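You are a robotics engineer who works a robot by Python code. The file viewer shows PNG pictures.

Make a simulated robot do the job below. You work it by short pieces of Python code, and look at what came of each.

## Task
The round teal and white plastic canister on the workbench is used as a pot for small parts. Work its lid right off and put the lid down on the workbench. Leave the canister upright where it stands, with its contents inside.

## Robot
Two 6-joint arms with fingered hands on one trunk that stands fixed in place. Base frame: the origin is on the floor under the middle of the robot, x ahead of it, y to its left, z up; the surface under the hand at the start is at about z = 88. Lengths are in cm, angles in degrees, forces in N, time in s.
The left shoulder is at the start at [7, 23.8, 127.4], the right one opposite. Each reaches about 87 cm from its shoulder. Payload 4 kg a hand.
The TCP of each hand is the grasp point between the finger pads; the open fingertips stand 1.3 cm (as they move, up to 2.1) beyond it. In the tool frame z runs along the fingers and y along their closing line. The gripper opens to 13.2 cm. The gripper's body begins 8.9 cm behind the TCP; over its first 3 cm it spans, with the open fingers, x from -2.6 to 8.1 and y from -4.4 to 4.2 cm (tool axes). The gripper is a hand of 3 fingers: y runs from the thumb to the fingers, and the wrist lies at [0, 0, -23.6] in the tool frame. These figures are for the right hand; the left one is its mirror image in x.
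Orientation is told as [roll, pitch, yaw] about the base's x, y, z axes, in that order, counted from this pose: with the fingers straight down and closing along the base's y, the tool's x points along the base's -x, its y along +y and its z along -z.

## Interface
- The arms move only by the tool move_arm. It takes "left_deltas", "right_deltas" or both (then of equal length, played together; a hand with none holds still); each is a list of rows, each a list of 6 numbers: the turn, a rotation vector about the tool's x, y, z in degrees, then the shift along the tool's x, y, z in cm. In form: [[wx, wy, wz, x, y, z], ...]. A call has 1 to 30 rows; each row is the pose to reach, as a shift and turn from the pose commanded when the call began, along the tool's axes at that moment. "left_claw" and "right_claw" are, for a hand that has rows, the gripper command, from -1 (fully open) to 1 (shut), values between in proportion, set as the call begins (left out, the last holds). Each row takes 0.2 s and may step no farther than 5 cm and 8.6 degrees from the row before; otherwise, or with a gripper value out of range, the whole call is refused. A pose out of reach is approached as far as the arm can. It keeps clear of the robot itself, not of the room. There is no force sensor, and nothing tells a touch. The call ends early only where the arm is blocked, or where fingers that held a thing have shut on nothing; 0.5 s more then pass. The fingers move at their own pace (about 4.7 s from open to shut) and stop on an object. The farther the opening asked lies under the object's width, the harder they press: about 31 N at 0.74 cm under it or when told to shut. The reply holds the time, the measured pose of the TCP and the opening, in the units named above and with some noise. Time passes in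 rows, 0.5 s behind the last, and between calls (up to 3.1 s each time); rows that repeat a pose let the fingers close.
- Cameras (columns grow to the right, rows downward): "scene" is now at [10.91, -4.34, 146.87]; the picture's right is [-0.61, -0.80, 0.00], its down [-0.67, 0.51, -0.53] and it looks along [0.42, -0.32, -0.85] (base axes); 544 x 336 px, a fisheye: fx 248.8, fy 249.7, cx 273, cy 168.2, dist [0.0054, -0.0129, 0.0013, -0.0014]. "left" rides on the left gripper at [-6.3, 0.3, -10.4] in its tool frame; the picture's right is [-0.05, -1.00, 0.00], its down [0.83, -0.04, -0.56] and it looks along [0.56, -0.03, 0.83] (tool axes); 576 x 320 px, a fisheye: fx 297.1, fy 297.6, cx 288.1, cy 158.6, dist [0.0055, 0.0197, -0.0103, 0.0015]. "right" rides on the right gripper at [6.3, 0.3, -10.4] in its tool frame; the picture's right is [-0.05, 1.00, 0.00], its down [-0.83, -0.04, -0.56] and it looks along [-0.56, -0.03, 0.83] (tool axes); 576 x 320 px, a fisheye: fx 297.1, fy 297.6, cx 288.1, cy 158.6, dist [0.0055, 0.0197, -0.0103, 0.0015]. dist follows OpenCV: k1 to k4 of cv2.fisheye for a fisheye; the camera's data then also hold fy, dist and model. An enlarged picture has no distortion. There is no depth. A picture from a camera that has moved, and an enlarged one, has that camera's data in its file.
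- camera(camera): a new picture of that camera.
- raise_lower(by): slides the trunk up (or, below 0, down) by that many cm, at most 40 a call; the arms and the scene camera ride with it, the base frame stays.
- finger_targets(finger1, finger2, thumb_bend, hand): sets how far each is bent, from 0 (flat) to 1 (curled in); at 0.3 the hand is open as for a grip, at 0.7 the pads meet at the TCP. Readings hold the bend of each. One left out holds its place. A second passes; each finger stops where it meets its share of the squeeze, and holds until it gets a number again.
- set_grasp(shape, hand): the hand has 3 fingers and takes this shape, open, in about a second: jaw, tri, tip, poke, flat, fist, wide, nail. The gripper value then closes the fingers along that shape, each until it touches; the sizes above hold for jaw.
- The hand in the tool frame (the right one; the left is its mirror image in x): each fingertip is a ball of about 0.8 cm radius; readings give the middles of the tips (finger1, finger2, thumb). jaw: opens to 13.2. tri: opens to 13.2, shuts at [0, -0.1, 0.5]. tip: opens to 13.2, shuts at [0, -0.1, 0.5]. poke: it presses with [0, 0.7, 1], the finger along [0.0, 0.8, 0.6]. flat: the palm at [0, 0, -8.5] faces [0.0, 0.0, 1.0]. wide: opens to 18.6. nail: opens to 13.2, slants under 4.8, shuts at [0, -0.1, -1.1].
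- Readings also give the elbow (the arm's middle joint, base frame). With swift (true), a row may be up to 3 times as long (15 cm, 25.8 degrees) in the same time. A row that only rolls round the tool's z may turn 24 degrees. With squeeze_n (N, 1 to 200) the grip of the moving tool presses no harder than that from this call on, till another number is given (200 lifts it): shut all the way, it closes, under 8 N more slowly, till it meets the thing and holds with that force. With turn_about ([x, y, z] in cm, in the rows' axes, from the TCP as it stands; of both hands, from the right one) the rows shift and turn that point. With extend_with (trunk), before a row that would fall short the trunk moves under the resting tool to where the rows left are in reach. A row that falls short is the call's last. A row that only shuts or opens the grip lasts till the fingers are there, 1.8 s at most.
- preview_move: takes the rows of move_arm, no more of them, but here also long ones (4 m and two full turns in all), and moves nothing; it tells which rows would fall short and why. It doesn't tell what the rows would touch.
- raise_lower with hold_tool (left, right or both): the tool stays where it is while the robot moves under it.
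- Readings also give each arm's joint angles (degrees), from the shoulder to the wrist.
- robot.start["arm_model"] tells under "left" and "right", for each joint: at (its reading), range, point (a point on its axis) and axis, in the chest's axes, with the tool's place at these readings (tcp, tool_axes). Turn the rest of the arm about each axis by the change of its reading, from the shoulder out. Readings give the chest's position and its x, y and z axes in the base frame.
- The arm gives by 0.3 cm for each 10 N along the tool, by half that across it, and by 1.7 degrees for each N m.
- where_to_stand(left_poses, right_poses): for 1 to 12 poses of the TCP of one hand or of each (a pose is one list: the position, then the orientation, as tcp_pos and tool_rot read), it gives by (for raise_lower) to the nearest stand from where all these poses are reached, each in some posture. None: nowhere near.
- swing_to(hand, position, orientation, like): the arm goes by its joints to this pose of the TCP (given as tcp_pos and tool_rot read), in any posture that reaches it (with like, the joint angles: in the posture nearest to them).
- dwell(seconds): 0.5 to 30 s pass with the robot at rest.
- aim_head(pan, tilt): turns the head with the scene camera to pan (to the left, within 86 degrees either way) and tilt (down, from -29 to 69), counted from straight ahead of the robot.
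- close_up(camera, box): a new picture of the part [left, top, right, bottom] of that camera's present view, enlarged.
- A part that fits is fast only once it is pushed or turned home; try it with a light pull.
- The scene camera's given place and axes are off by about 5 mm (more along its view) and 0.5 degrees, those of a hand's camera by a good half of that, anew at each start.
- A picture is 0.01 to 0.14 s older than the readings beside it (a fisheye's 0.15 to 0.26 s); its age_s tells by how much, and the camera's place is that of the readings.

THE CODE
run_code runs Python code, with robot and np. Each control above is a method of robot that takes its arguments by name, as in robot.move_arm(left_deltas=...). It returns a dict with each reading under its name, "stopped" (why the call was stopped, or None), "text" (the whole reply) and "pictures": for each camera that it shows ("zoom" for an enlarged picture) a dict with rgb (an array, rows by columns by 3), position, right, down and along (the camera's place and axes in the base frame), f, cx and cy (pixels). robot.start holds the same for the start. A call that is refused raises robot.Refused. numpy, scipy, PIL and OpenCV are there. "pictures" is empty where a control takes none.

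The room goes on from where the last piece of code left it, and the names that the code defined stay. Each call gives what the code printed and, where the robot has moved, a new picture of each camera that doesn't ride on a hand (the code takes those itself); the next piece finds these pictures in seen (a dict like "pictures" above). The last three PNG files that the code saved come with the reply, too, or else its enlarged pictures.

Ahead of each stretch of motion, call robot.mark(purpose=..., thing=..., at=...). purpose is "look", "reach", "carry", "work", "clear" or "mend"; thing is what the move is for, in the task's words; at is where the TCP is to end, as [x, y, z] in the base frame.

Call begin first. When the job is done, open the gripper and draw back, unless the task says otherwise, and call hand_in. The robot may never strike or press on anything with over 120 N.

Request:
begin()

```text
The code runs in /workdir/runs/start0.
time: 0.0
left_tcp_pos: [41.1, 36.19, 116.16]
left_tool_rot: [0.1, 0.0, 0.0]
left_width: 13.2
left_shape: jaw
left_bend: [0.3, 0.3, 0.3]
left_fingertips: [[-1.2, 7.45, 0.53], [1.23, 7.41, 0.56], [0.08, -7.54, 0.46]]
left_joint angles: [-6.1, 142.1, 0.0, 117.4, -43.3, 62.9, -71.5]
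left_elbow: [12.44, 43.31, 152.06]
right_tcp_pos: [39.8, -46.76, 123.15]
right_tool_rot: [0.0, 0.1, 0.0]
right_width: 13.17
right_shape: jaw
right_bend: [0.3, 0.3, 0.3]
right_fingertips: [[1.27, 7.33, 0.42], [-1.13, 7.39, 0.51], [0.09, -7.48, 0.49]]
right_joint angles: [5.7, 125.2, 0.0, 102.6, -54.4, 88.4, 100.2]
right_elbow: [8.08, -49.86, 146.0]
trunk travel left (down, up): [-71.9, 22.1]
chest position: [0.19, -0.0, 127.34]
chest axes: [[1.0, 0.0004, -0.0017], [-0.0004, 1.0, 0.0003], [0.0017, -0.0003, 1.0]]
head pan, tilt: [-37.3, 57.8]
at 0 s; pictures: scene
```

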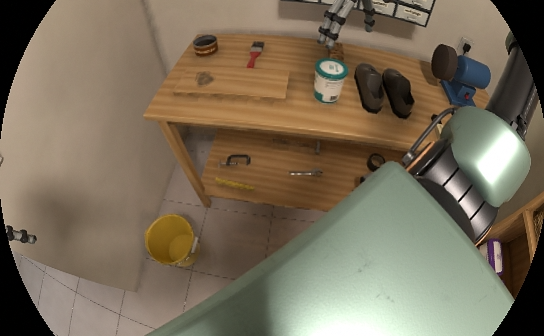

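```python
from PIL import Image
import json
print(robot.start.keys())
print(robot.start['arm_model'])
p=robot.start['pictures']['scene']
print({k:v for k,v in p.items() if k!='rgb'})
Image.fromarray(p['rgb']).resize((1632,1008),Image.LANCZOS).save('s0.png')
z=robot.close_up(camera='scene',box=[285,35,375,115])
zp=z['pictures']['zoom']; print({k:v for k,v in zp.items() if k!='rgb'}, zp['rgb'].shape)
Image.fromarray(zp['rgb']).save('z0.png')
r=robot.camera(camera='right'); rp=r['pictures']['right']
print({k:v for k,v in rp.items() if k!='rgb'})
Image.fromarray(rp['rgb']).resize((1152,640),Image.LANCZOS).save('r0.png')
```

```text
dict_keys(['stopped', 'text', 'time', 'left_tcp_pos', 'left_tool_rot', 'left_width', 'left_shape', 'left_bend', 'left_fingertips', 'left_joint angles', 'left_elbow', 'right_tcp_pos', 'right_tool_rot', 'right_width', 'right_shape', 'right_bend', 'right_fingertips', 'right_joint angles', 'right_elbow', 'trunk travel left (down, up)', 'chest position', 'chest axes', 'head pan, tilt', 'pictures', 'arm_model'])
{'left': {'at': [-6.05, 142.13, 0.0, 117.4, -43.29, 62.89, -71.49], 'range': [[-66.0, 170.0], [-23.0, 147.0], [0.0, 0.0], [2.0, 144.0], [-164.0, 164.0], [-115.0, 115.0], [-172.0, 172.0]], 'point': [[6.78, 16.83, 0.05], [6.78, 23.81, 0.05], [7.57, 29.71, 7.6], [12.38, 43.49, 24.9], [22.5, 42.27, 22.27], [40.64, 36.21, 12.54], [40.65, 36.21, 7.04]], 'axis': [[0.0, -1.0, 0.0003], [0.9946, 0.0, -0.1038], [0.0, 0.0, 0.0], [-0.0637, 0.7893, -0.6107], [-0.8454, 0.2826, 0.4533], [0.3173, 0.9483, 0.0006], [-0.0026, 0.0003, 1.0]], 'slides': [False, False, False, False, False, False, False], 'tcp': [40.7, 36.2, -11.09], 'tool_axes': [[-1.0, -0.0001, -0.0026], [-0.0001, 1.0, -0.0003], [0.0026, -0.0003, -1.0]]}, 'right': {'at': [5.73, 125.19, 0.0, 102.59, -54.44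, 88.38, 100.24], 'range': [[-66.0, 170.0], [-23.0, 147.0], [0.0, 0.0], [2.0, 144.0], [-164.0, 164.0], [-115.0, 115.0], [-172.0, 172.0]], 'point': [[6.78, -16.75, 0.06], [6.78, -23.73, 0.06], [6.22, -31.58, 5.58], [7.88, -49.92, 18.75], [18.29, -50.5, 20.23], [39.39, -46.68, 19.67], [39.4, -46.68, 14.17]], 'axis': [[0.0, -1.0, 0.0003], [-0.9948, 0.0, -0.1015], [0.0, 0.0, 0.0], [-0.083, 0.5765, 0.8129], [0.9837, 0.1782, -0.0259], [-0.1782, 0.984, -0.0007], [0.0024, -0.0002, -1.0]], 'slides': [False, False, False, False, False, False, False], 'tcp': [39.45, -46.69, -3.96], 'tool_axes': [[-1.0, -0.0005, -0.0024], [-0.0005, 1.0, -0.0002], [0.0024, -0.0002, -1.0]]}}
{'position': array([ 10.91,  -4.34, 146.87]), 'right': array([-0.6051, -0.7962,  0.0008]), 'down': array([-0.6745,  0.5121, -0.5318]), 'along': array([ 0.423 , -0.3223, -0.8469]), 'f': 248.8, 'cx': 273.0, 'cy': 168.2, 'fy': 249.7, 'dist': array([ 0.0054, -0.0129,  0.0013, -0.0014]), 'model': 'fisheye', 'age_s': 0.194}
{'position': array([ 10.91,  -4.34, 146.87]), 'right': array([-0.6051, -0.7962,  0.0008]), 'down': array([-0.6745,  0.5121, -0.5318]), 'along': array([ 0.423 , -0.3223, -0.8469]), 'f': 1245.2, 'cx': -61.0, 'cy': 799.9, 'age_s': 0.194} (544, 544, 3)
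{'position': array([ 33.56, -46.3 , 133.63]), 'right': array([4.930e-02, 9.988e-01, 2.000e-04]), 'down': array([ 0.8314, -0.0413,  0.554 ]), 'along': array([ 0.5534, -0.0271, -0.8325]), 'f': 297.1, 'cx': 288.1, 'cy': 158.6, 'fy': 297.6, 'dist': array([ 0.0055,  0.0197, -0.0103,  0.0015]), 'model': 'fisheye', 'age_s': 0.194}
at 0 s; pictures: s0.png, z0.png, r0.png
```

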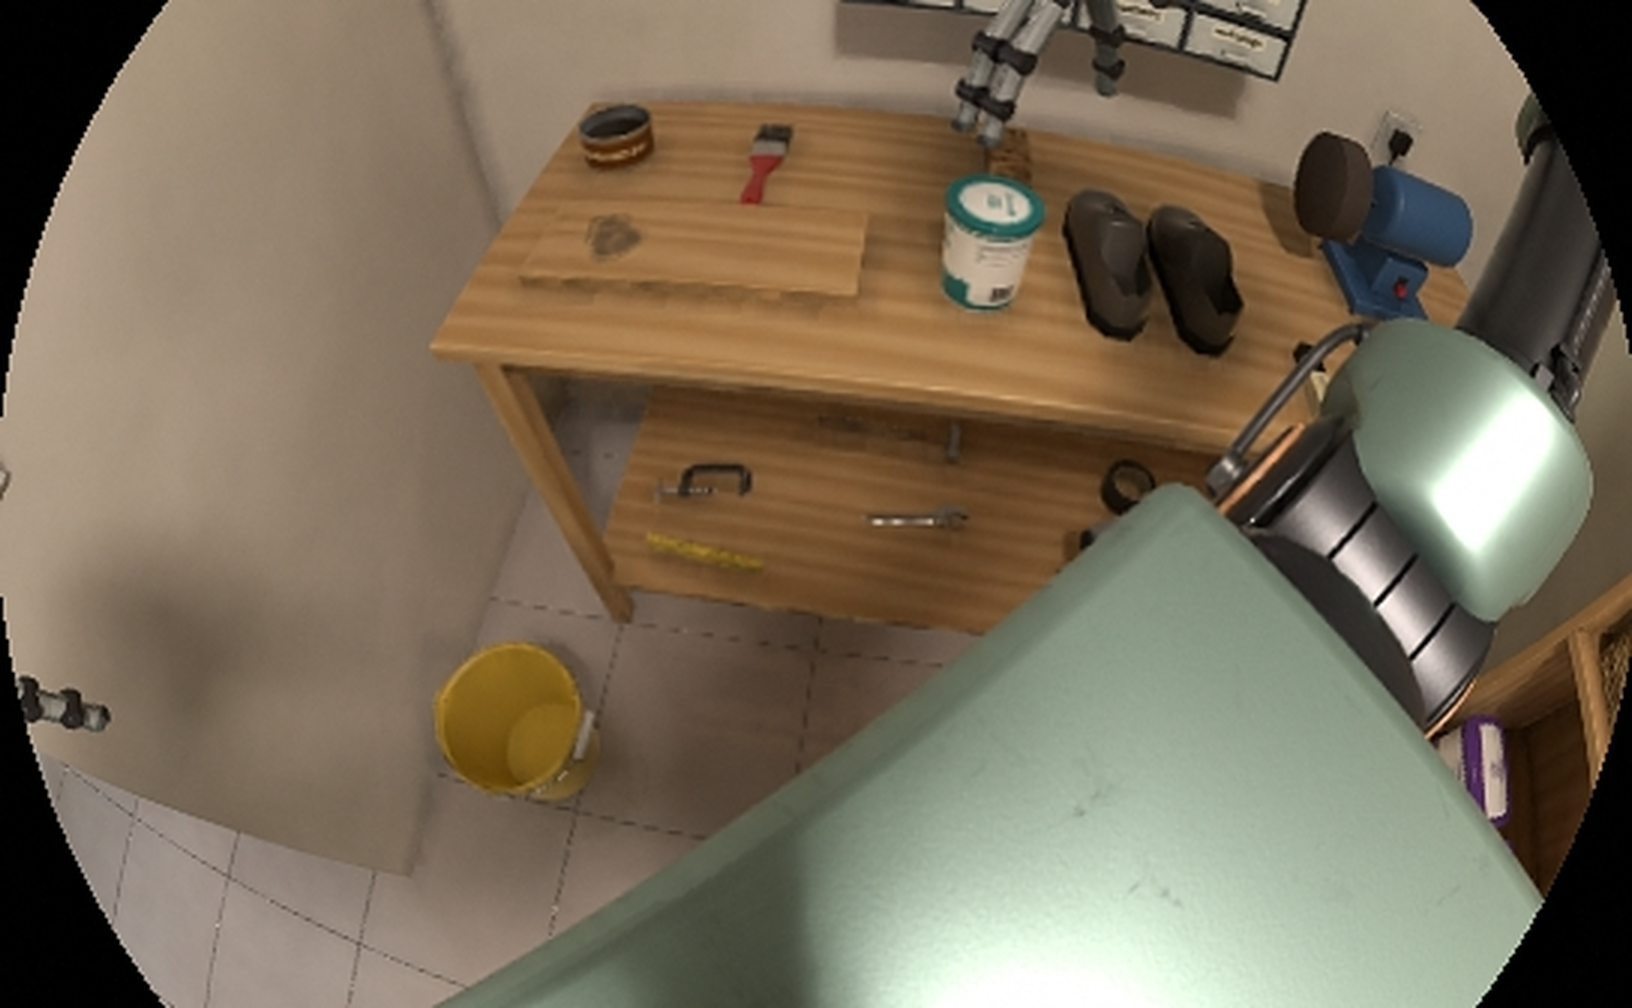

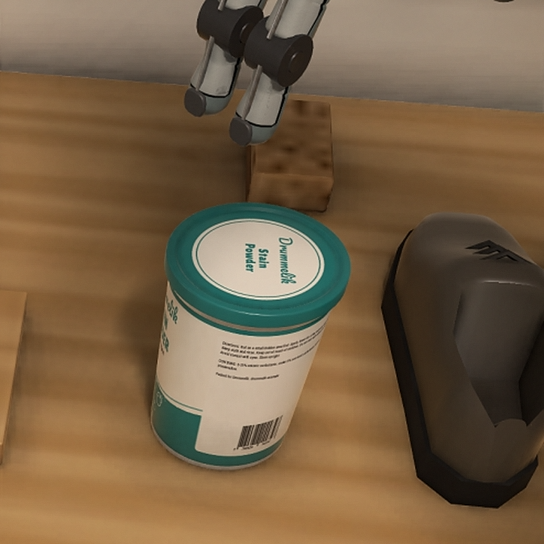

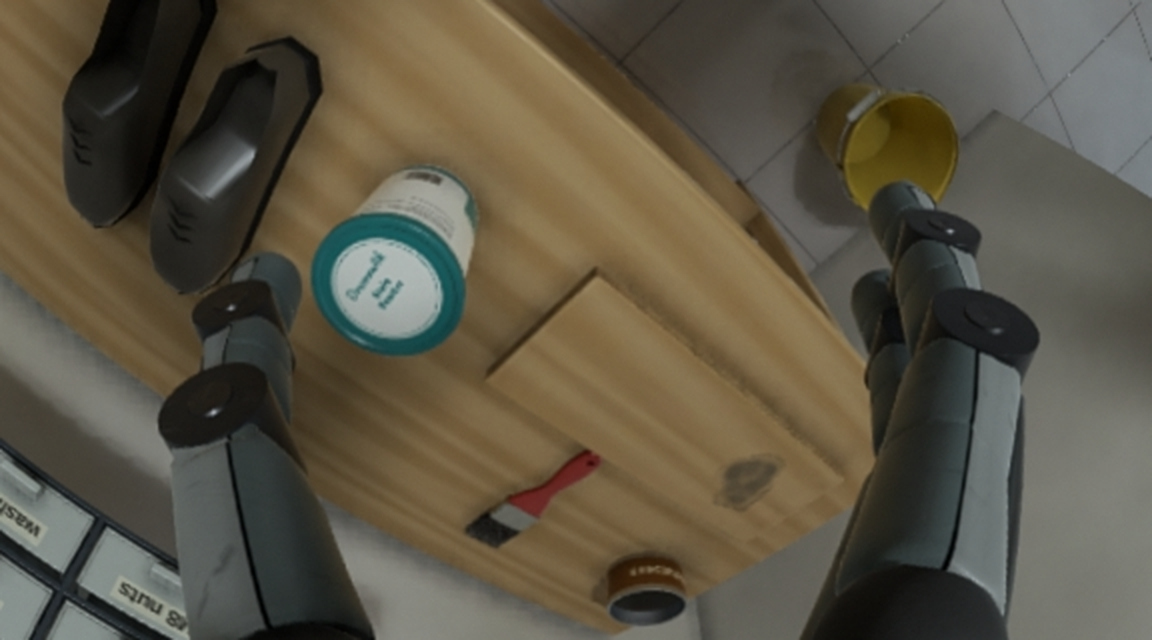

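```python
z1=robot.close_up(camera='scene',box=[302,52,358,108])['pictures']['zoom']
Image.fromarray(z1['rgb']).resize((1088,1088),Image.LANCZOS).save('z1.png')
z2=robot.close_up(camera='right',box=[145,75,255,185])['pictures']['zoom']
print(z2['rgb'].shape,{k:v for k,v in z2.items() if k!='rgb'})
print(z1['rgb'].shape,{k:v for k,v in z1.items() if k!='rgb'})
Image.fromarray(z2['rgb']).resize((1152,1152),Image.LANCZOS).save('z2.png')
l=robot.camera(camera='left'); lp=l['pictures']['left']
Image.fromarray(lp['rgb']).resize((1152,640),Image.LANCZOS).save('l0.png')
```

```text
(576, 576, 3) {'position': array([ 33.56, -46.3 , 133.63]), 'right': array([4.930e-02, 9.988e-01, 2.000e-04]), 'down': array([ 0.8314, -0.0413,  0.554 ]), 'along': array([ 0.5534, -0.0271, -0.8325]), 'f': 1357.1, 'cx': 728.0, 'cy': 434.5, 'age_s': 0.194}
(544, 544, 3) {'position': array([ 10.91,  -4.34, 146.87]), 'right': array([-0.6051, -0.7962,  0.0008]), 'down': array([-0.6745,  0.5121, -0.5318]), 'along': array([ 0.423 , -0.3223, -0.8469]), 'f': 1955.8, 'cx': -221.8, 'cy': 1026.6, 'age_s': 0.194}
at 0 s; pictures: z1.png, z2.png, l0.png
```

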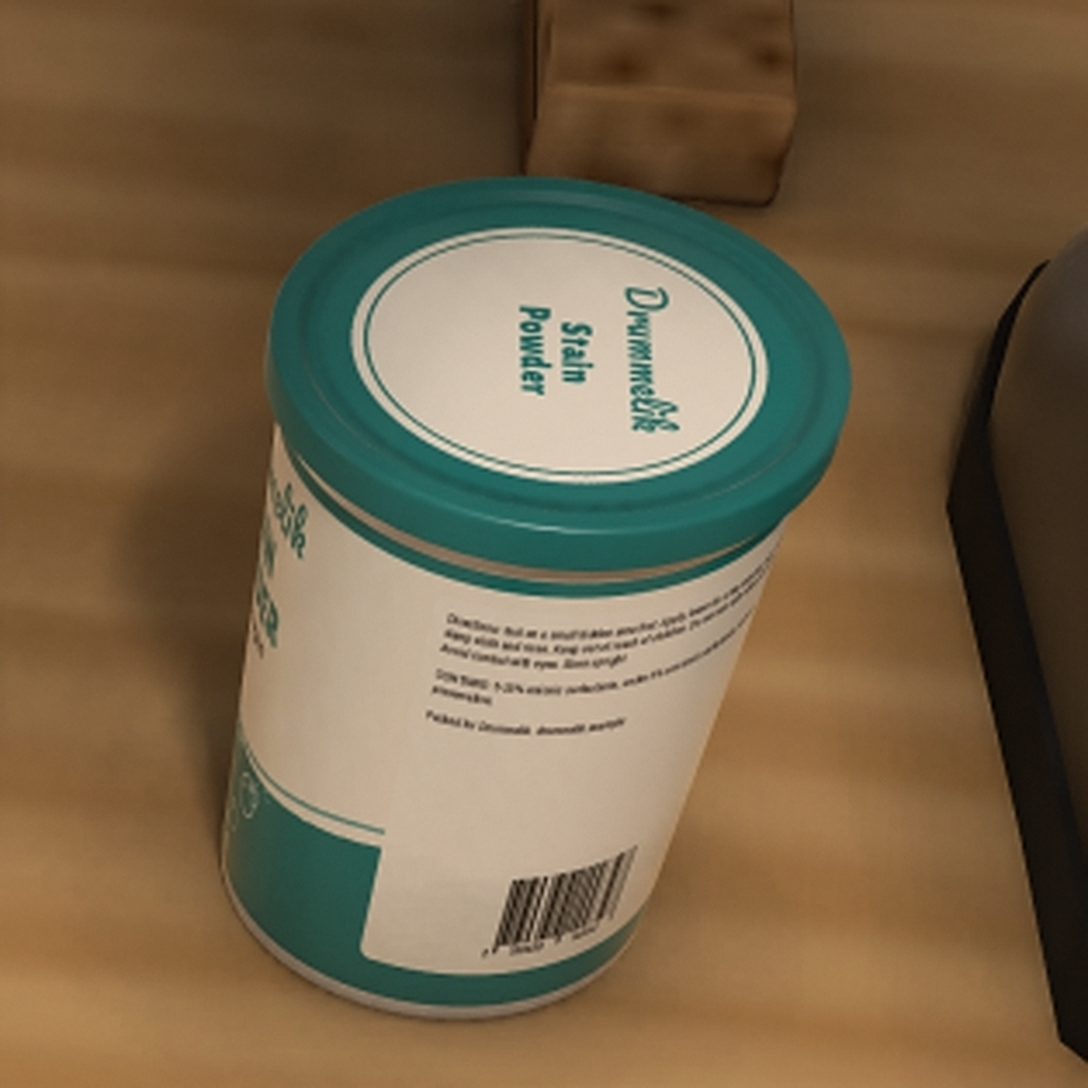

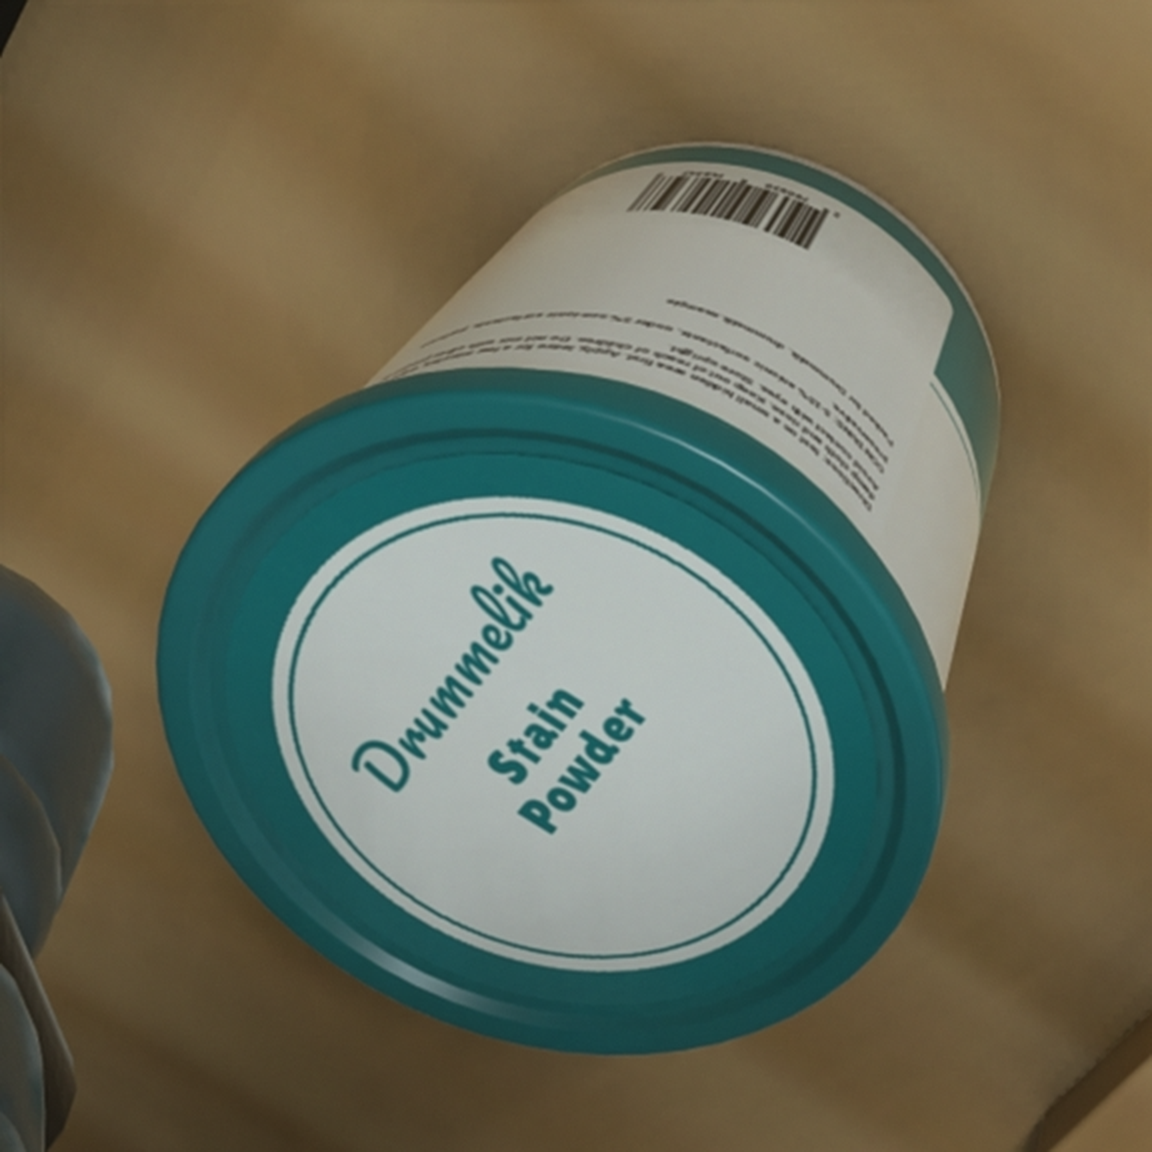

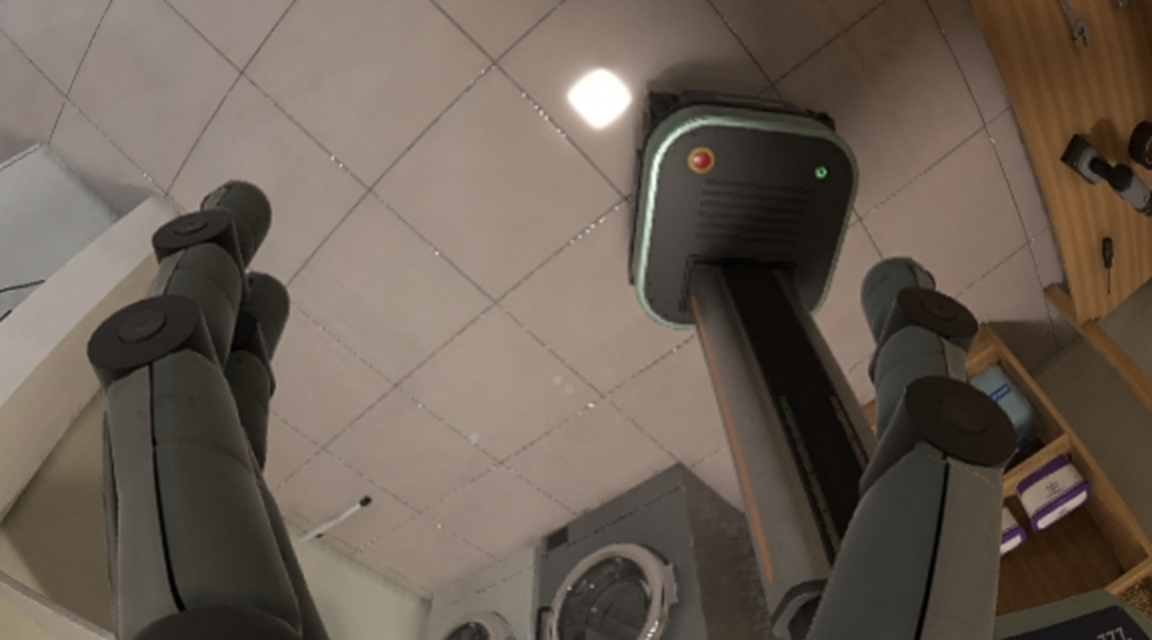

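```python
import cv2
from scipy.optimize import least_squares
from scipy.spatial.transform import Rotation as Rot, Slerp
def ray(p,u,v):
    if p.get('model')=='fisheye':
        K=np.array([[p['f'],0,p['cx']],[0,p['fy'],p['cy']],[0,0,1]])
        x=(u-p['cx'])/p['f']; y=(v-p['cy'])/p['fy']; td=np.hypot(x,y); t=td; k=p['dist']
        for _ in range(20): t=td/(1+k[0]*t**2+k[1]*t**4+k[2]*t**6+k[3]*t**8)
        d=np.array([x/td*np.sin(t),y/td*np.sin(t),np.cos(t)])
    else:
        d=np.array([(u-p['cx'])/p['f'],(v-p['cy'])/p['f'],1])
    w=d[0]*p['right']+d[1]*p['down']+d[2]*p['along']
    return w/np.linalg.norm(w)
def proj(p,P):
    P=np.atleast_2d(P)-p['position']
    x=P@p['right'];y=P@p['down'];z=P@p['along']
    if p.get('model')=='fisheye':
        r=np.hypot(x,y);t=np.arctan2(r,z);k=p['dist']
        td=t*(1+k[0]*t**2+k[1]*t**4+k[2]*t**6+k[3]*t**8)
        return np.c_[p['cx']+p['f']*td*x/r,p['cy']+p['fy']*td*y/r]
    return np.c_[p['cx']+p['f']*x/z,p['cy']+p['f']*y/z]
def onz(p,u,v,z):
    d=ray(p,u,v); return p['position']+d*(z-p['position'][2])/d[2]
def tri(obs):
    A=np.zeros((3,3));b=np.zeros(3)
    for p,u,v in obs:
        d=ray(p,u,v);M=np.eye(3)-np.outer(d,d);A+=M;b+=M@p['position']
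    X=np.linalg.solve(A,b)
    return X,[float(np.linalg.norm(np.cross(X-p['position'],ray(p,u,v)))) for p,u,v in obs]
def label_contour(p,seed):
    im=p['rgb'].astype(int)
    m=((im[...,0]>im[...,1]-22)&(im[...,0]>95)).astype(np.uint8)
    m=cv2.morphologyEx(m,cv2.MORPH_CLOSE,np.ones((5,5),np.uint8))
    cs,h=cv2.findContours(m,cv2.RETR_CCOMP,cv2.CHAIN_APPROX_NONE)
    best=None
    for c,hh in zip(cs,h[0]):
        if hh[3]==-1 and cv2.pointPolygonTest(c,seed,False)>0:
            if best is None or cv2.contourArea(c)<cv2.contourArea(best): best=c
    return best[:,0,:].astype(float)
c1=label_contour(z1,(230,180)); c2=label_contour(z2,(330,420))
print(cv2.fitEllipse(c1.astype(np.float32)),cv2.fitEllipse(c2.astype(np.float32)))
def fitcirc(P):
    A=np.c_[2*P[:,0],2*P[:,1],np.ones(len(P))];s=np.linalg.lstsq(A,(P[:,:2]**2).sum(1),rcond=None)[0]
    r=np.sqrt(s[2]+s[0]**2+s[1]**2);return s[:2],r,np.std(np.linalg.norm(P[:,:2]-s[:2],axis=1))
for zz in [100,101,102,103,104,105]:
    print(zz,[fitcirc(np.array([onz(p,u,v,zz) for u,v in c[::4]])) for p,c in((z1,c1),(z2,c2))])
print('P',tri([(z1,530/2,308/2),(z2,540/2,827/2)]))
print('r',tri([(z1,540/2,393/2),(z2,632/2,700/2)]))
print('barcode',tri([(z1,513/2,880/2),(z2,810/2,249/2)]))
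print('barcode',tri([(z1,636/2,847/2),(z2,627/2,210/2)]))
print('corner',tri([(z1,380/2,848/2),(z2,934/2,373/2)]))
print('corner',tri([(z1,361/2,955/2),(z2,952/2,303/2)]))
```

```text
((279.2017517089844, 177.03700256347656), (124.94573974609375, 208.19674682617188), 97.4490737915039) ((276.0538330078125, 366.8715515136719), (223.70106506347656, 287.4304504394531), 113.37353515625)
100 [(array([ 53.70462123, -61.40595763]), np.float64(4.004857964960035), np.float64(0.01753226433290047)), (array([ 53.15361633, -60.29472009]), np.float64(3.9470119405498614), np.float64(0.0093637983262293))]
101 [(array([ 52.79157192, -60.18842067]), np.float64(3.9194118807912055), np.float64(0.017158202793901126)), (array([ 52.57099319, -59.87858211]), np.float64(3.829646137976041), np.float64(0.009085362455690601))]
102 [(array([ 51.87852261, -58.9708837 ]), np.float64(3.833965796623528), np.float64(0.016784141254902754)), (array([ 51.98837004, -59.46244414]), np.float64(3.7122803354032343), np.float64(0.008806926585151453))]
103 [(array([ 50.9654733 , -57.75334673]), np.float64(3.7485197124550793), np.float64(0.016410079715902193)), (array([ 51.4057469 , -59.04630617]), np.float64(3.5949145328298955), np.float64(0.008528490714612234))]
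104 [(array([ 50.05242399, -56.53580977]), np.float64(3.6630736282874814), np.float64(0.016036018176903078)), (array([ 50.82312376, -58.63016819]), np.float64(3.4775487302563635), np.float64(0.008250054844073408))]
105 [(array([ 49.13937467, -55.3182728 ]), np.float64(3.5776275441199057), np.float64(0.015661956637904824)), (array([ 50.24050061, -58.21403022]), np.float64(3.3601829276825503), np.float64(0.007971618973533934))]
P (array([ 53.66753946, -60.23053051, 101.38858324]), [0.02392953666322766, 0.023929536663227797])
r (array([ 51.64547467, -58.46343838, 101.44170804]), [0.01755223216150631, 0.017552232161503114])
barcode (array([ 48.5584672 , -57.20678307,  92.69166776]), [0.01632151445568247, 0.016321514455664113])
barcode (array([ 47.8140381 , -59.97442107,  92.60308296]), [0.021944531815192913, 0.02194453181518707])
corner (array([ 50.67028365, -55.52377199,  92.91046724]), [0.016876692226761192, 0.01687669222677539])
corner (array([ 50.63878445, -55.66850857,  90.03891495]), [0.02694655147148833, 0.026946551471500466])
at 0 s; pictures: none, as the robot has not moved
```

```python
C=np.array([52.38,-59.70])
def circ(c,r,z,n=200):
    t=np.linspace(0,2*np.pi,n);return np.c_[c[0]+r*np.cos(t),c[1]+r*np.sin(t),np.full(n,z)]
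def overlay(p,curves,name,s=2):
    im=cv2.resize(p['rgb'],None,fx=s,fy=s,interpolation=cv2.INTER_CUBIC).copy()
    cols=[(255,0,0),(255,255,0),(0,0,255),(255,0,255),(0,255,0),(0,255,255)]
    for i,cv in enumerate(curves):
        uv=(proj(p,cv)+0.5)*s-0.5
        cv2.polylines(im,[np.round(uv*16).astype(np.int32)],False,cols[i%6],1,cv2.LINE_AA,4)
    Image.fromarray(im).save(name)
cur=[circ(C,5.35,101.4),circ(C,5.35,100.4),circ(C,4.8,88.6),circ(C,5.0,100)]
overlay(z1,cur,'o1.png');overlay(z2,cur,'o2.png')
sp=robot.start['pictures']['scene']
for n,(u,v,zz) in dict(bench_fl=(432,348,88.5),bench_fr=(1230,440,88.5),bench_fm=(900,395,88.5),bench_bl=(592,103,88.5),bench_bm=(1040,133,88.5),
   board1=(857,293,90),board2=(867,212,90),board3=(523,278,90),board4=(557,203,90),shoe_heel=(1100,335,88.5),shoe_l=(1065,240,88.5),shoe_toe=(1085,192,92),block=(1008,180,88.5),brush=(748,203,88.5),tin=(617,155,88.5)).items():
    print(n,onz(sp,u/3,v/3,zz).round(1))
for n,(u,v,zz) in dict(board1=(597,272,90),board2=(487,380,90),e1=(490,0,88.5),e2=(870,370,88.5),shoe1=(322,90,88.5),shoe2=(245,250,88.5),shoe3=(185,293,88.5)).items():
    print('R',n,onz(rp,u/2,v/2,zz).round(1))
print(tri([(sp,857/3,293/3),(rp,597/2,274/2)]),tri([(sp,867/3,212/3),(rp,487/2,380/2)]))
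```

```text
bench_fl [86.1 -2.8 88.5]
bench_fr [ 19.4 -67.6  88.5]
bench_fm [ 45.6 -41.2  88.5]
bench_bl [128.9 -44.7  88.5]
bench_bm [ 74.5 -97.3  88.5]
board1 [ 59.1 -46.4  90. ]
board2 [ 70.7 -57.6  90. ]
board3 [ 87.8 -16.8  90. ]
board4 [100.2 -26.8  90. ]
shoe_heel [ 38.8 -66.7  88.5]
shoe_l [ 53.1 -77.3  88.5]
shoe_toe [ 56.3 -84.5  92. ]
block [ 67.3 -81.4  88.5]
brush [ 83.6 -47.7  88.5]
tin [108.3 -39.9  88.5]
R board1 [ 58.1 -45.7  90. ]
R board2 [ 69.4 -56.6  90. ]
R e1 [ 35.6 -52.7  88.5]
R e2 [ 71.8 -16.9  88.5]
R shoe1 [ 40.9 -66.9  88.5]
R shoe2 [ 54.4 -78.5  88.5]
R shoe3 [ 58.6 -88.   88.5]
(array([ 57.98181939, -45.68905967,  91.0095682 ]), [0.24372475791874276, 0.24372475791873838]) (array([ 68.84836424, -56.28945274,  91.23457317]), [0.4017253381897629, 0.4017253381897456])
at 0 s; pictures: o1.png, o2.png
```

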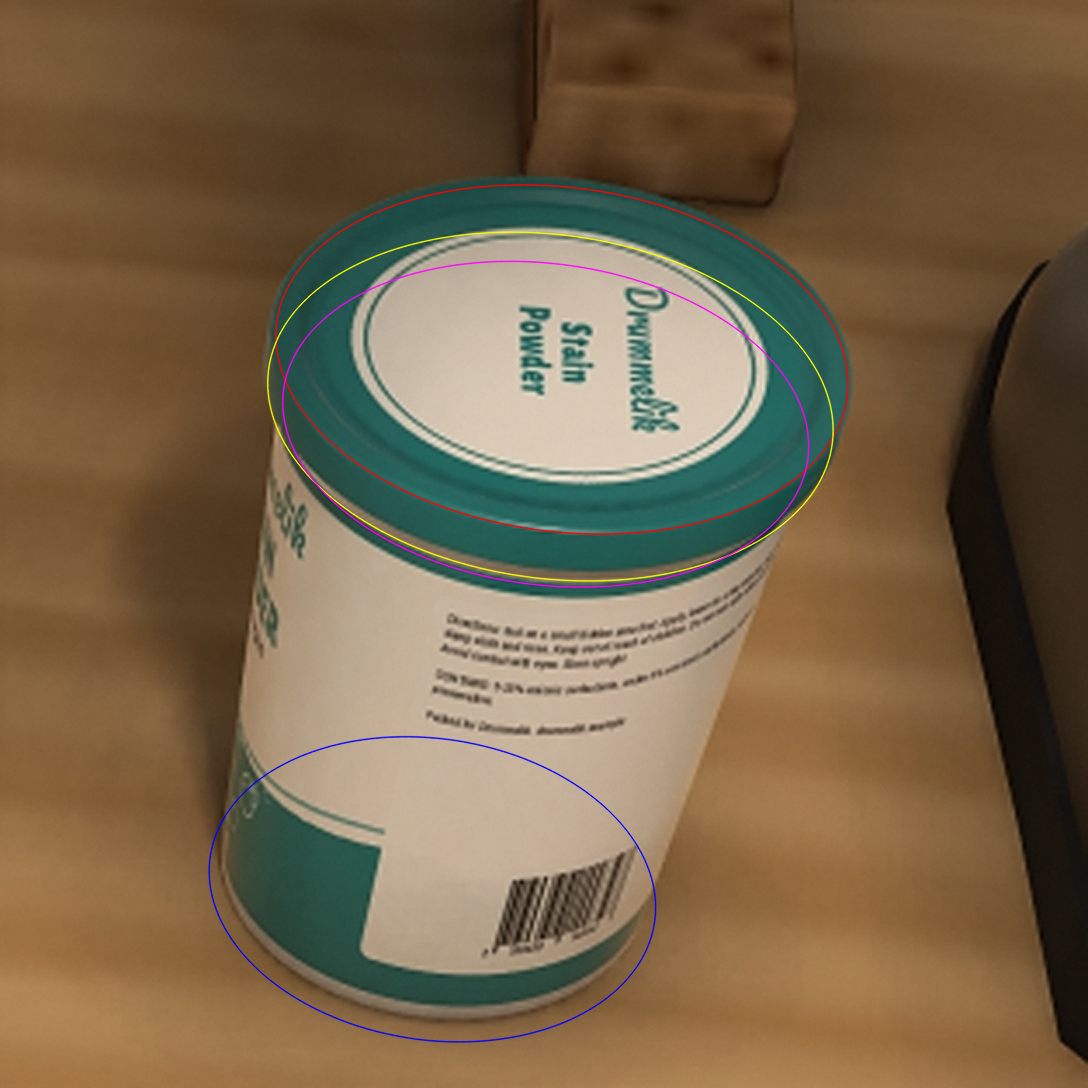

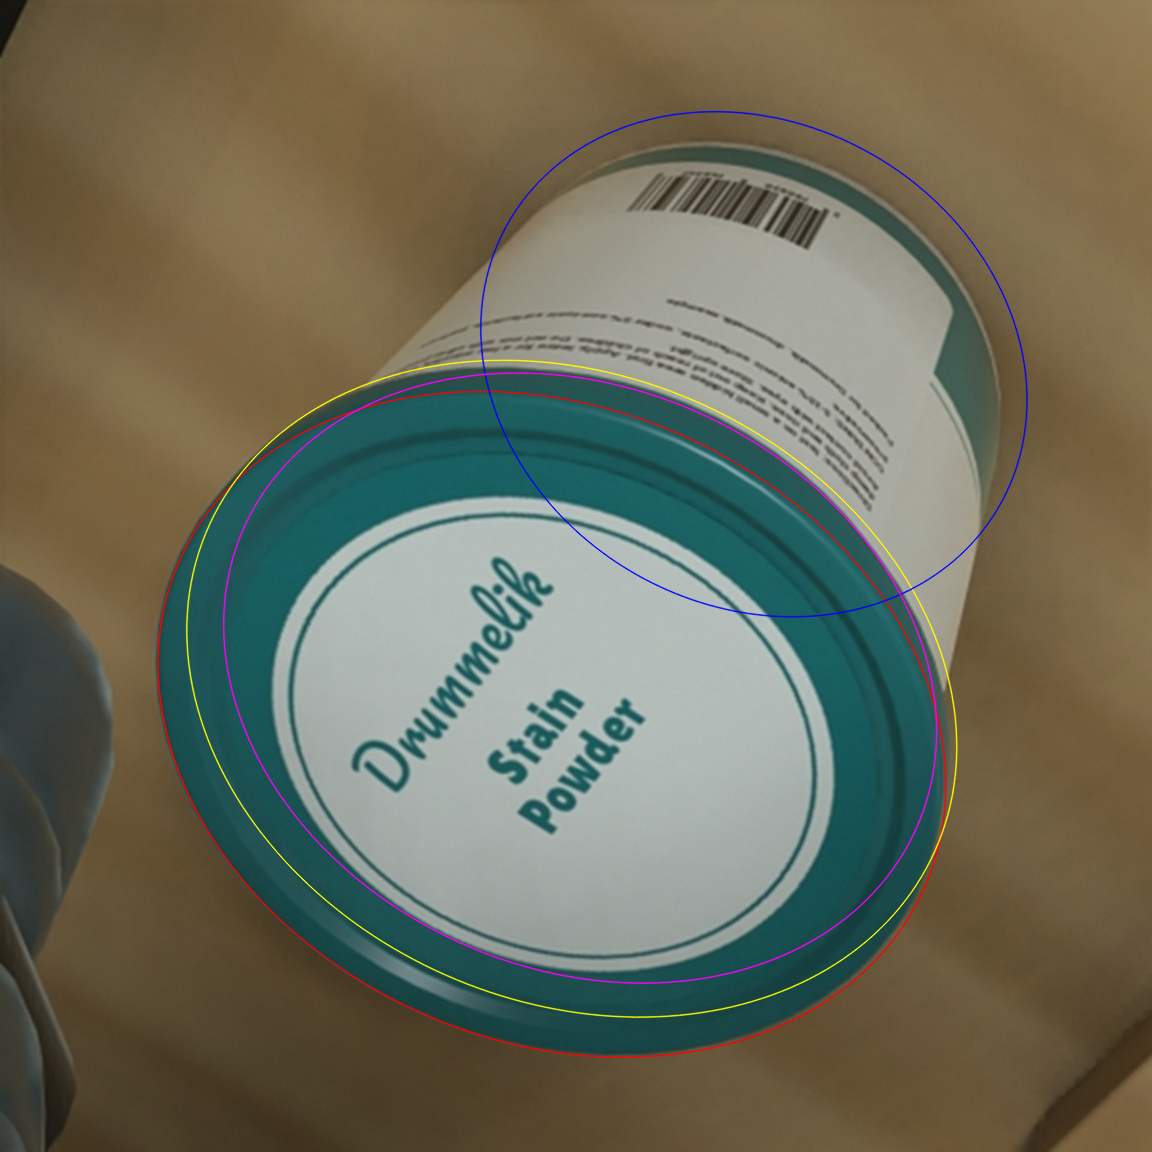

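```python
R0=np.array([[-1,0,0],[0,1,0],[0,0,-1.]])
def rpy2R(e): return Rot.from_euler('xyz',e,degrees=True).as_matrix()@R0
def R2rpy(R): return Rot.from_matrix(R@R0.T).as_euler('xyz',degrees=True)
def mkR(z,y):
    z=np.array(z,float);z/=np.linalg.norm(z);y=np.array(y,float);y-=z*(y@z);y/=np.linalg.norm(y)
    return np.c_[np.cross(y,z),y,z]
LS=np.array([7,23.8]); u=(C-LS); D=np.linalg.norm(u); u/=D; print(D,u)
for dist in [95,92,90,88,87,86,85,84,82,80]:
  out=[]
  for pitch in [0,15,30]:
    for sg in [1,-1]:
        zz=np.r_[u*np.cos(np.radians(pitch)),-np.sin(np.radians(pitch))]
        R=mkR(zz,sg*np.r_[-u[1],u[0],0])
        pos=np.r_[LS+u*dist,95.5]
        w=robot.where_to_stand(left_poses=[list(pos)+list(R2rpy(R))])
        out.append((pitch,sg,w.get('by')))
  print(dist,out)
print(w['text'])
```

```text
95.03470103072877 [ 0.47750979 -0.87862643]
solution.py:74: UserWarning: Gimbal lock detected. Setting third angle to zero since it is not possible to uniquely determine all angles.
95 [(0, 1, None), (0, -1, None), (15, 1, None), (15, -1, None), (30, 1, None), (30, -1, None)]
92 [(0, 1, None), (0, -1, None), (15, 1, None), (15, -1, None), (30, 1, None), (30, -1, None)]
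90 [(0, 1, None), (0, -1, None), (15, 1, None), (15, -1, None), (30, 1, None), (30, -1, None)]
88 [(0, 1, None), (0, -1, None), (15, 1, None), (15, -1, None), (30, 1, None), (30, -1, None)]
87 [(0, 1, None), (0, -1, None), (15, 1, None), (15, -1, None), (30, 1, None), (30, -1, None)]
86 [(0, 1, None), (0, -1, None), (15, 1, None), (15, -1, None), (30, 1, None), (30, -1, None)]
85 [(0, 1, None), (0, -1, None), (15, 1, None), (15, -1, None), (30, 1, None), (30, -1, None)]
84 [(0, 1, None), (0, -1, None), (15, 1, None), (15, -1, None), (30, 1, None), (30, -1, None)]
82 [(0, 1, None), (0, -1, None), (15, 1, None), (15, -1, None), (30, 1, None), (30, -1, None)]
80 [(0, 1, None), (0, -1, None), (15, 1, None), (15, -1, None), (30, 1, None), (30, -1, None)]
by: None
at 0 s; pictures: scene
```

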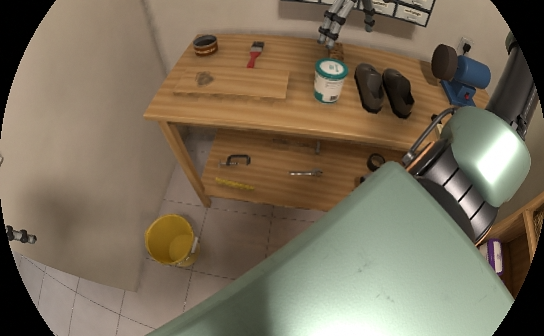

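```python
import warnings; warnings.filterwarnings('ignore')
AM=robot.start['arm_model']
def fk(hand,q,chestz=127.34,pts=False):
    m=AM[hand];R=np.eye(3);t=np.zeros(3);P=[]
    for i in range(7):
        a=np.array(m['axis'][i]);p=np.array(m['point'][i])
        P.append(R@p+t+np.array([0.19,0,chestz]))
        if np.linalg.norm(a)<0.5: continue
        Ri=Rot.from_rotvec(a/np.linalg.norm(a)*np.radians(q[i]-m['at'][i])).as_matrix()
        t=t+R@(p-Ri@p);R=R@Ri
    pos=R@np.array(m['tcp'])+t+np.array([0.19,0,chestz]);Rt=R@np.array(m['tool_axes']).T
    return (pos,Rt,np.array(P)) if pts else (pos,Rt)
idx=[0,1,3,4,5,6]
def ik(hand,pos,R,chestz,q0,wrot=20):
    rg=np.array(AM[hand]['range'])
    def f(x):
        q=np.zeros(7);q[idx]=x;p,Rt=fk(hand,q,chestz)
        return np.r_[p-pos,wrot*Rot.from_matrix(Rt@R.T).as_rotvec()]
    x0=np.clip(np.array(q0,float)[idx],rg[idx,0]+1e-3,rg[idx,1]-1e-3)
    s=least_squares(f,x0,bounds=(rg[idx,0],rg[idx,1]),max_nfev=60)
    q=np.zeros(7);q[idx]=s.x;return q,np.linalg.norm(s.fun)
rg=np.array(AM['left']['range'])
def f(x):
    q=np.zeros(7);q[idx]=x[:6];p,Rt=fk('left',q,x[6]);return p-np.r_[C,96]
rng=np.random.default_rng(0)
for k in range(5):
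    s=least_squares(f,np.r_[rng.uniform(rg[idx,0],rg[idx,1]),120],bounds=(np.r_[rg[idx,0],100],np.r_[rg[idx,1],149]))
    q=np.zeros(7);q[idx]=s.x[:6]
    print(s.x.round(1),np.linalg.norm(s.fun).round(1),fk('left',q,s.x[6])[0].round(1))
for xy in [(48,-50),(48,-48),(49,-46),(50,-44),(52,-42),(53,-40),(45,-40),(45,-35),(45,-30),(45,-20)]:
  out=[]
  for yaw in [-90,-75,-60]:
   for pitch in [2,20]:
    for sg in [1,-1]:
        uu=np.array([np.cos(np.radians(yaw)),np.sin(np.radians(yaw))])
        zz=np.r_[uu*np.cos(np.radians(pitch)),-np.sin(np.radians(pitch))]
        R=mkR(zz,sg*np.r_[-uu[1],uu[0],0])
        w=robot.where_to_stand(left_poses=[[xy[0],xy[1],96]+list(R2rpy(R))])
        if w.get('by') is not None: out.append((yaw,pitch,sg,w.get('by')))
  print(xy,out)
```

```text
[  47.5  -23.     5.5  -92.3   67.1 -150.   133.3] 35.0 [ 52.4 -24.7  96. ]
[  47.6  -23.     5.5  -92.3   67.1 -171.   133.3] 35.0 [ 52.4 -24.7  96. ]
[ 47.6 -23.    5.5  87.7 -67.1 170.2 133.3] 35.0 [ 52.4 -24.7  96. ]
[  47.6  -23.     5.5  -92.3   67.1 -128.   133.3] 35.0 [ 52.4 -24.7  96. ]
[ 47.6 -23.    5.5  87.7 -67.1 149.  133.3] 35.0 [ 52.4 -24.7  96. ]
(48, -50) []
(48, -48) []
(49, -46) []
(50, -44) []
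(52, -42) []
(53, -40) []
(45, -40) []
(45, -35) []
(45, -30) []
(45, -20) [(-90, 2, 1, -70.0), (-90, 2, -1, -70.0)]
at 0 s; pictures: scene
```

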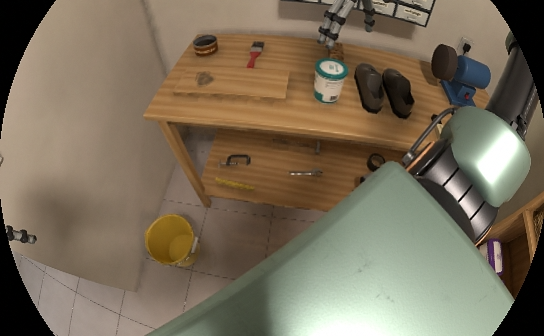

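```python
zb=robot.close_up(camera='scene',box=[260,35,460,165])['pictures']['zoom']
Image.fromarray(zb['rgb']).resize((zb['rgb'].shape[1]*2,zb['rgb'].shape[0]*2),Image.LANCZOS).save('zb.png')
def topview(p,z,x0=10,x1=90,y0=-105,y1=-25,s=12):
    xs=np.arange(x1,x0,-1/s);ys=np.arange(y1,y0,-1/s)
    Y,X=np.meshgrid(ys,xs);P=np.c_[X.ravel(),Y.ravel(),np.full(X.size,z)]
    uv=proj(p,P).astype(np.float32)
    im=cv2.remap(p['rgb'],uv[:,0].reshape(X.shape),uv[:,1].reshape(X.shape),cv2.INTER_CUBIC).copy()
    for x in range(int(np.ceil(x0/10)*10),x1,10):
        r=int((x1-x)*s);cv2.line(im,(0,r),(im.shape[1],r),(255,255,255),1);cv2.putText(im,'x%d'%x,(2,r-2),0,0.5,(255,255,0),1)
    for y in range(int(np.ceil(y0/10)*10),y1,10):
        c=int((y1-y)*s);cv2.line(im,(c,0),(c,im.shape[0]),(255,255,255),1);cv2.putText(im,'y%d'%y,(c+2,14),0,0.5,(255,255,0),1)
    return im
a=topview(zb,89,s=10);b=topview(rp,89,s=10)
Image.fromarray(np.hstack([a,b])).save('top.png')
zf=robot.close_up(camera='scene',box=[310,0,385,56])['pictures']['zoom']
st=robot.start
def tips(st,hand='right'):
    R=rpy2R(st[hand+'_tool_rot']);return np.array(st[hand+'_tcp_pos'])+np.array(st[hand+'_fingertips'])@R.T
def ball(p,c,r=0.8):
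    d=c-p['position'];d/=np.linalg.norm(d);a=np.cross(d,[0,0,1]);a/=np.linalg.norm(a);b=np.cross(d,a)
    t=np.linspace(0,2*np.pi,40)[:,None];return c+r*(np.cos(t)*a+np.sin(t)*b)
overlay(zf,[ball(zf,t) for t in tips(st)],'zf.png')
```

```text
at 0 s; pictures: zb.png, top.png, zf.png
```

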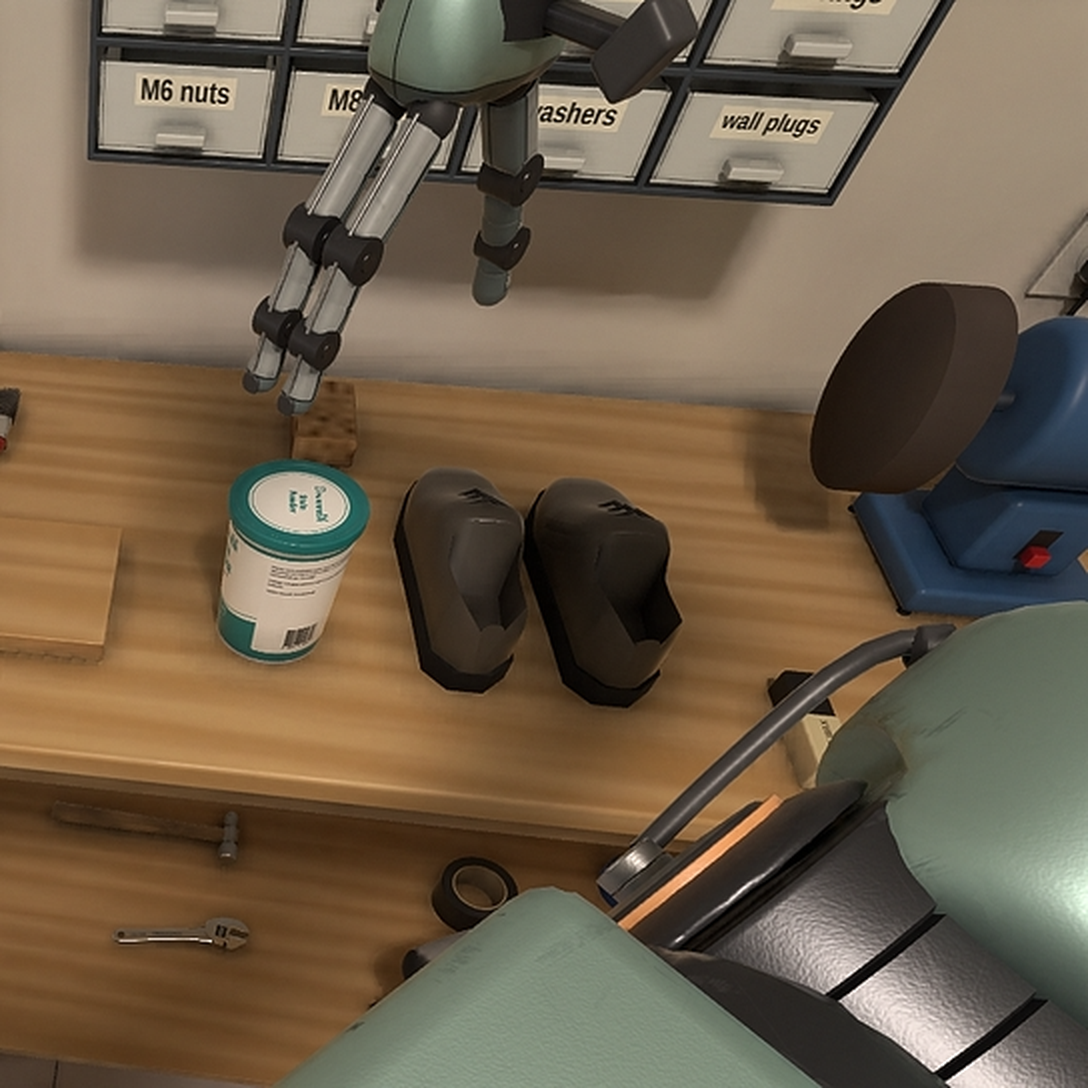

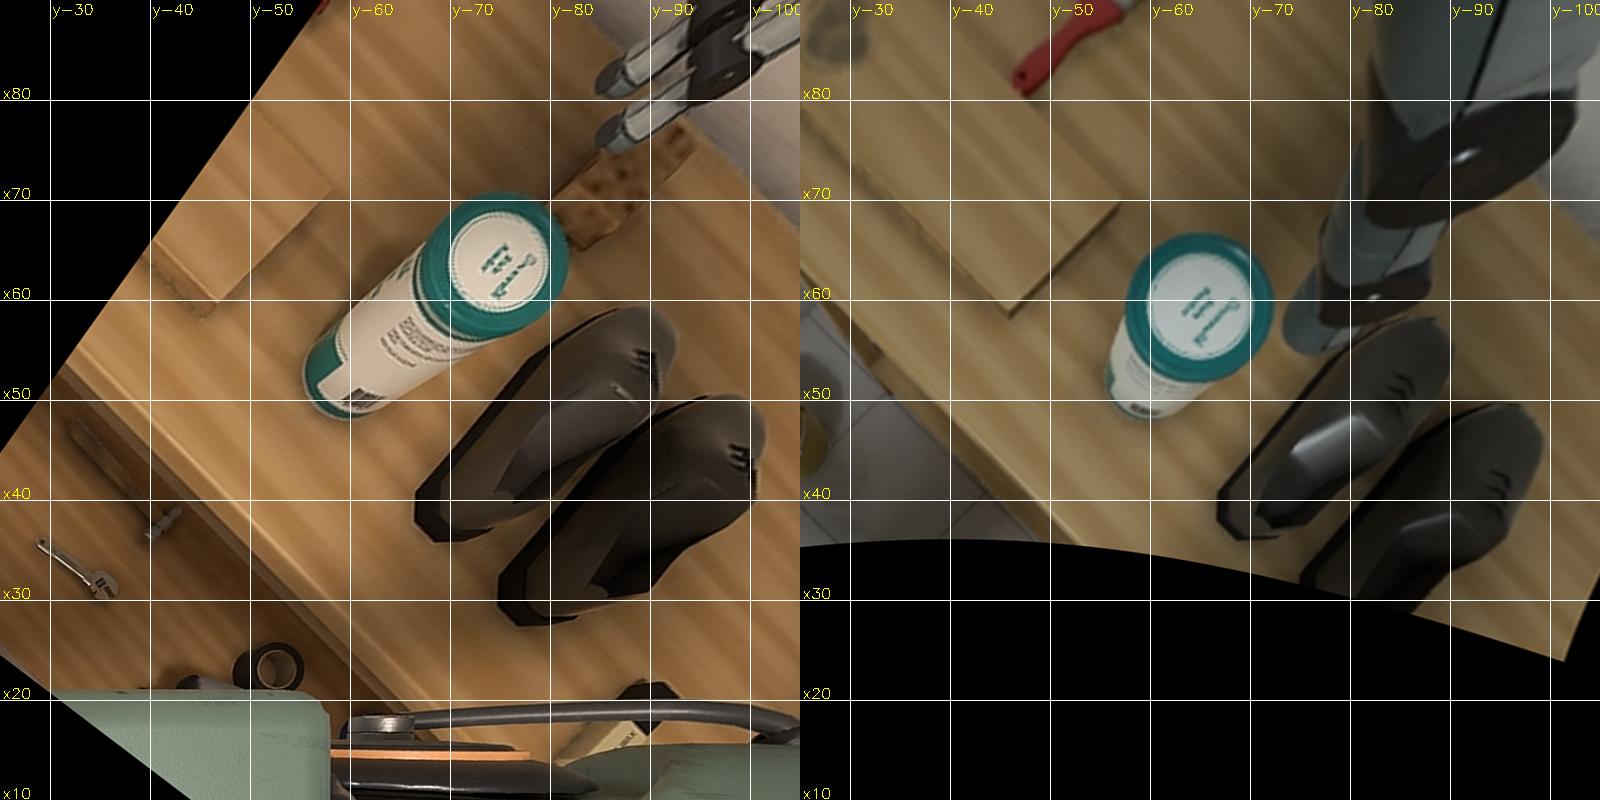

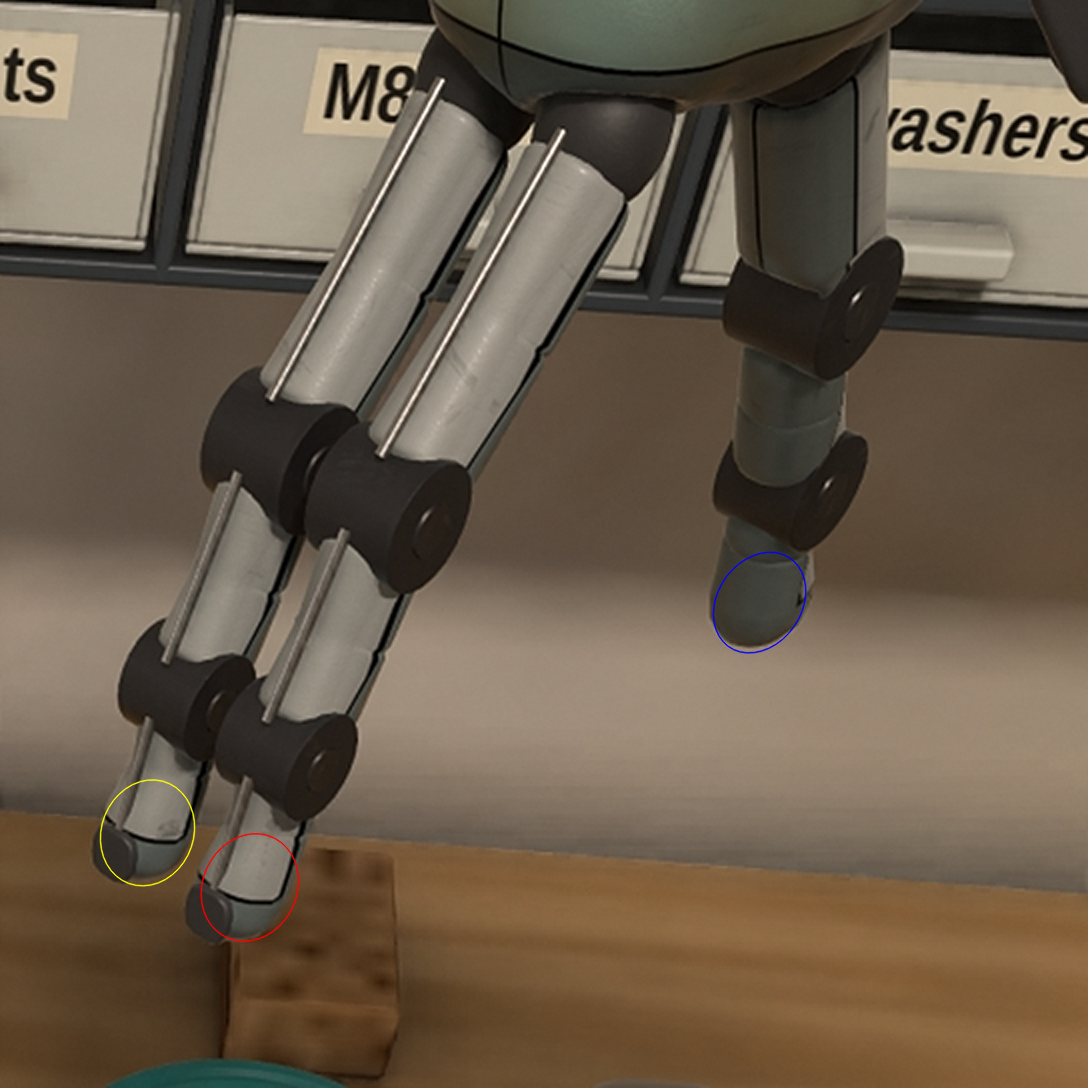

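```python
cmd={'p':np.array([39.8,-46.76,123.15]),'R':rpy2R([0,0,0])}
def rows_for(poses):
    out=[]
    for p,R in poses:
        w=Rot.from_matrix(cmd['R'].T@R).as_rotvec(degrees=True)
        out.append([float(x) for x in np.r_[w,cmd['R'].T@(np.array(p)-cmd['p'])]])
    return out
def show(r):
    print({k:r[k] for k in ['stopped','time','right_tcp_pos','right_tool_rot','right_width','right_bend','right_fingertips','right_joint angles','chest position']})
def go(poses,**kw):
    global last
    r=robot.move_arm(right_deltas=rows_for(poses),**kw)
    cmd['p']=np.array(poses[-1][0],float);cmd['R']=poses[-1][1];last=r;show(r)
    if r['stopped']: print(r['text'])
    return r
def bez(pts,R1,n,ease=True):
    pts=[cmd['p']]+[np.array(p,float) for p in pts]
    sl=Slerp([0,1],Rot.from_matrix([cmd['R'],R1]));out=[]
    for i in range(1,n+1):
        t=i/n
        if ease: t=0.5*t+0.5*(3*t*t-2*t**3)
        q=list(pts)
        while len(q)>1: q=[(1-t)*a+t*b for a,b in zip(q,q[1:])]
        out.append((q[0],sl(t).as_matrix()))
    return out
Rg=rpy2R([0,0,-45])
path=bez([[52.4,-59.7,117],[52.4,-59.7,106]],Rg,10)
pv=robot.preview_move(right_deltas=rows_for(path+[([52.4,-59.7,101],Rg),([52.4,-59.7,107],Rg),([40.2,-58,107],Rg),([40.2,-58,90],Rg)]))
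print(pv['text'])
```

```text
right hand would fall short: row 13, 14 (row 13: the arm can't take that pose from this posture; short by 1.2 cm and 0.0 degrees; another posture of the arm reaches the last pose; with extend_with the robot looks for a place from which the rows are in reach)
right fingertips at the last pose, as now bent (base frame): [[44.5, -51.9, 89.6], [46.2, -53.6, 89.6], [34.8, -63.3, 89.7]]
at 0 s; pictures: scene
```

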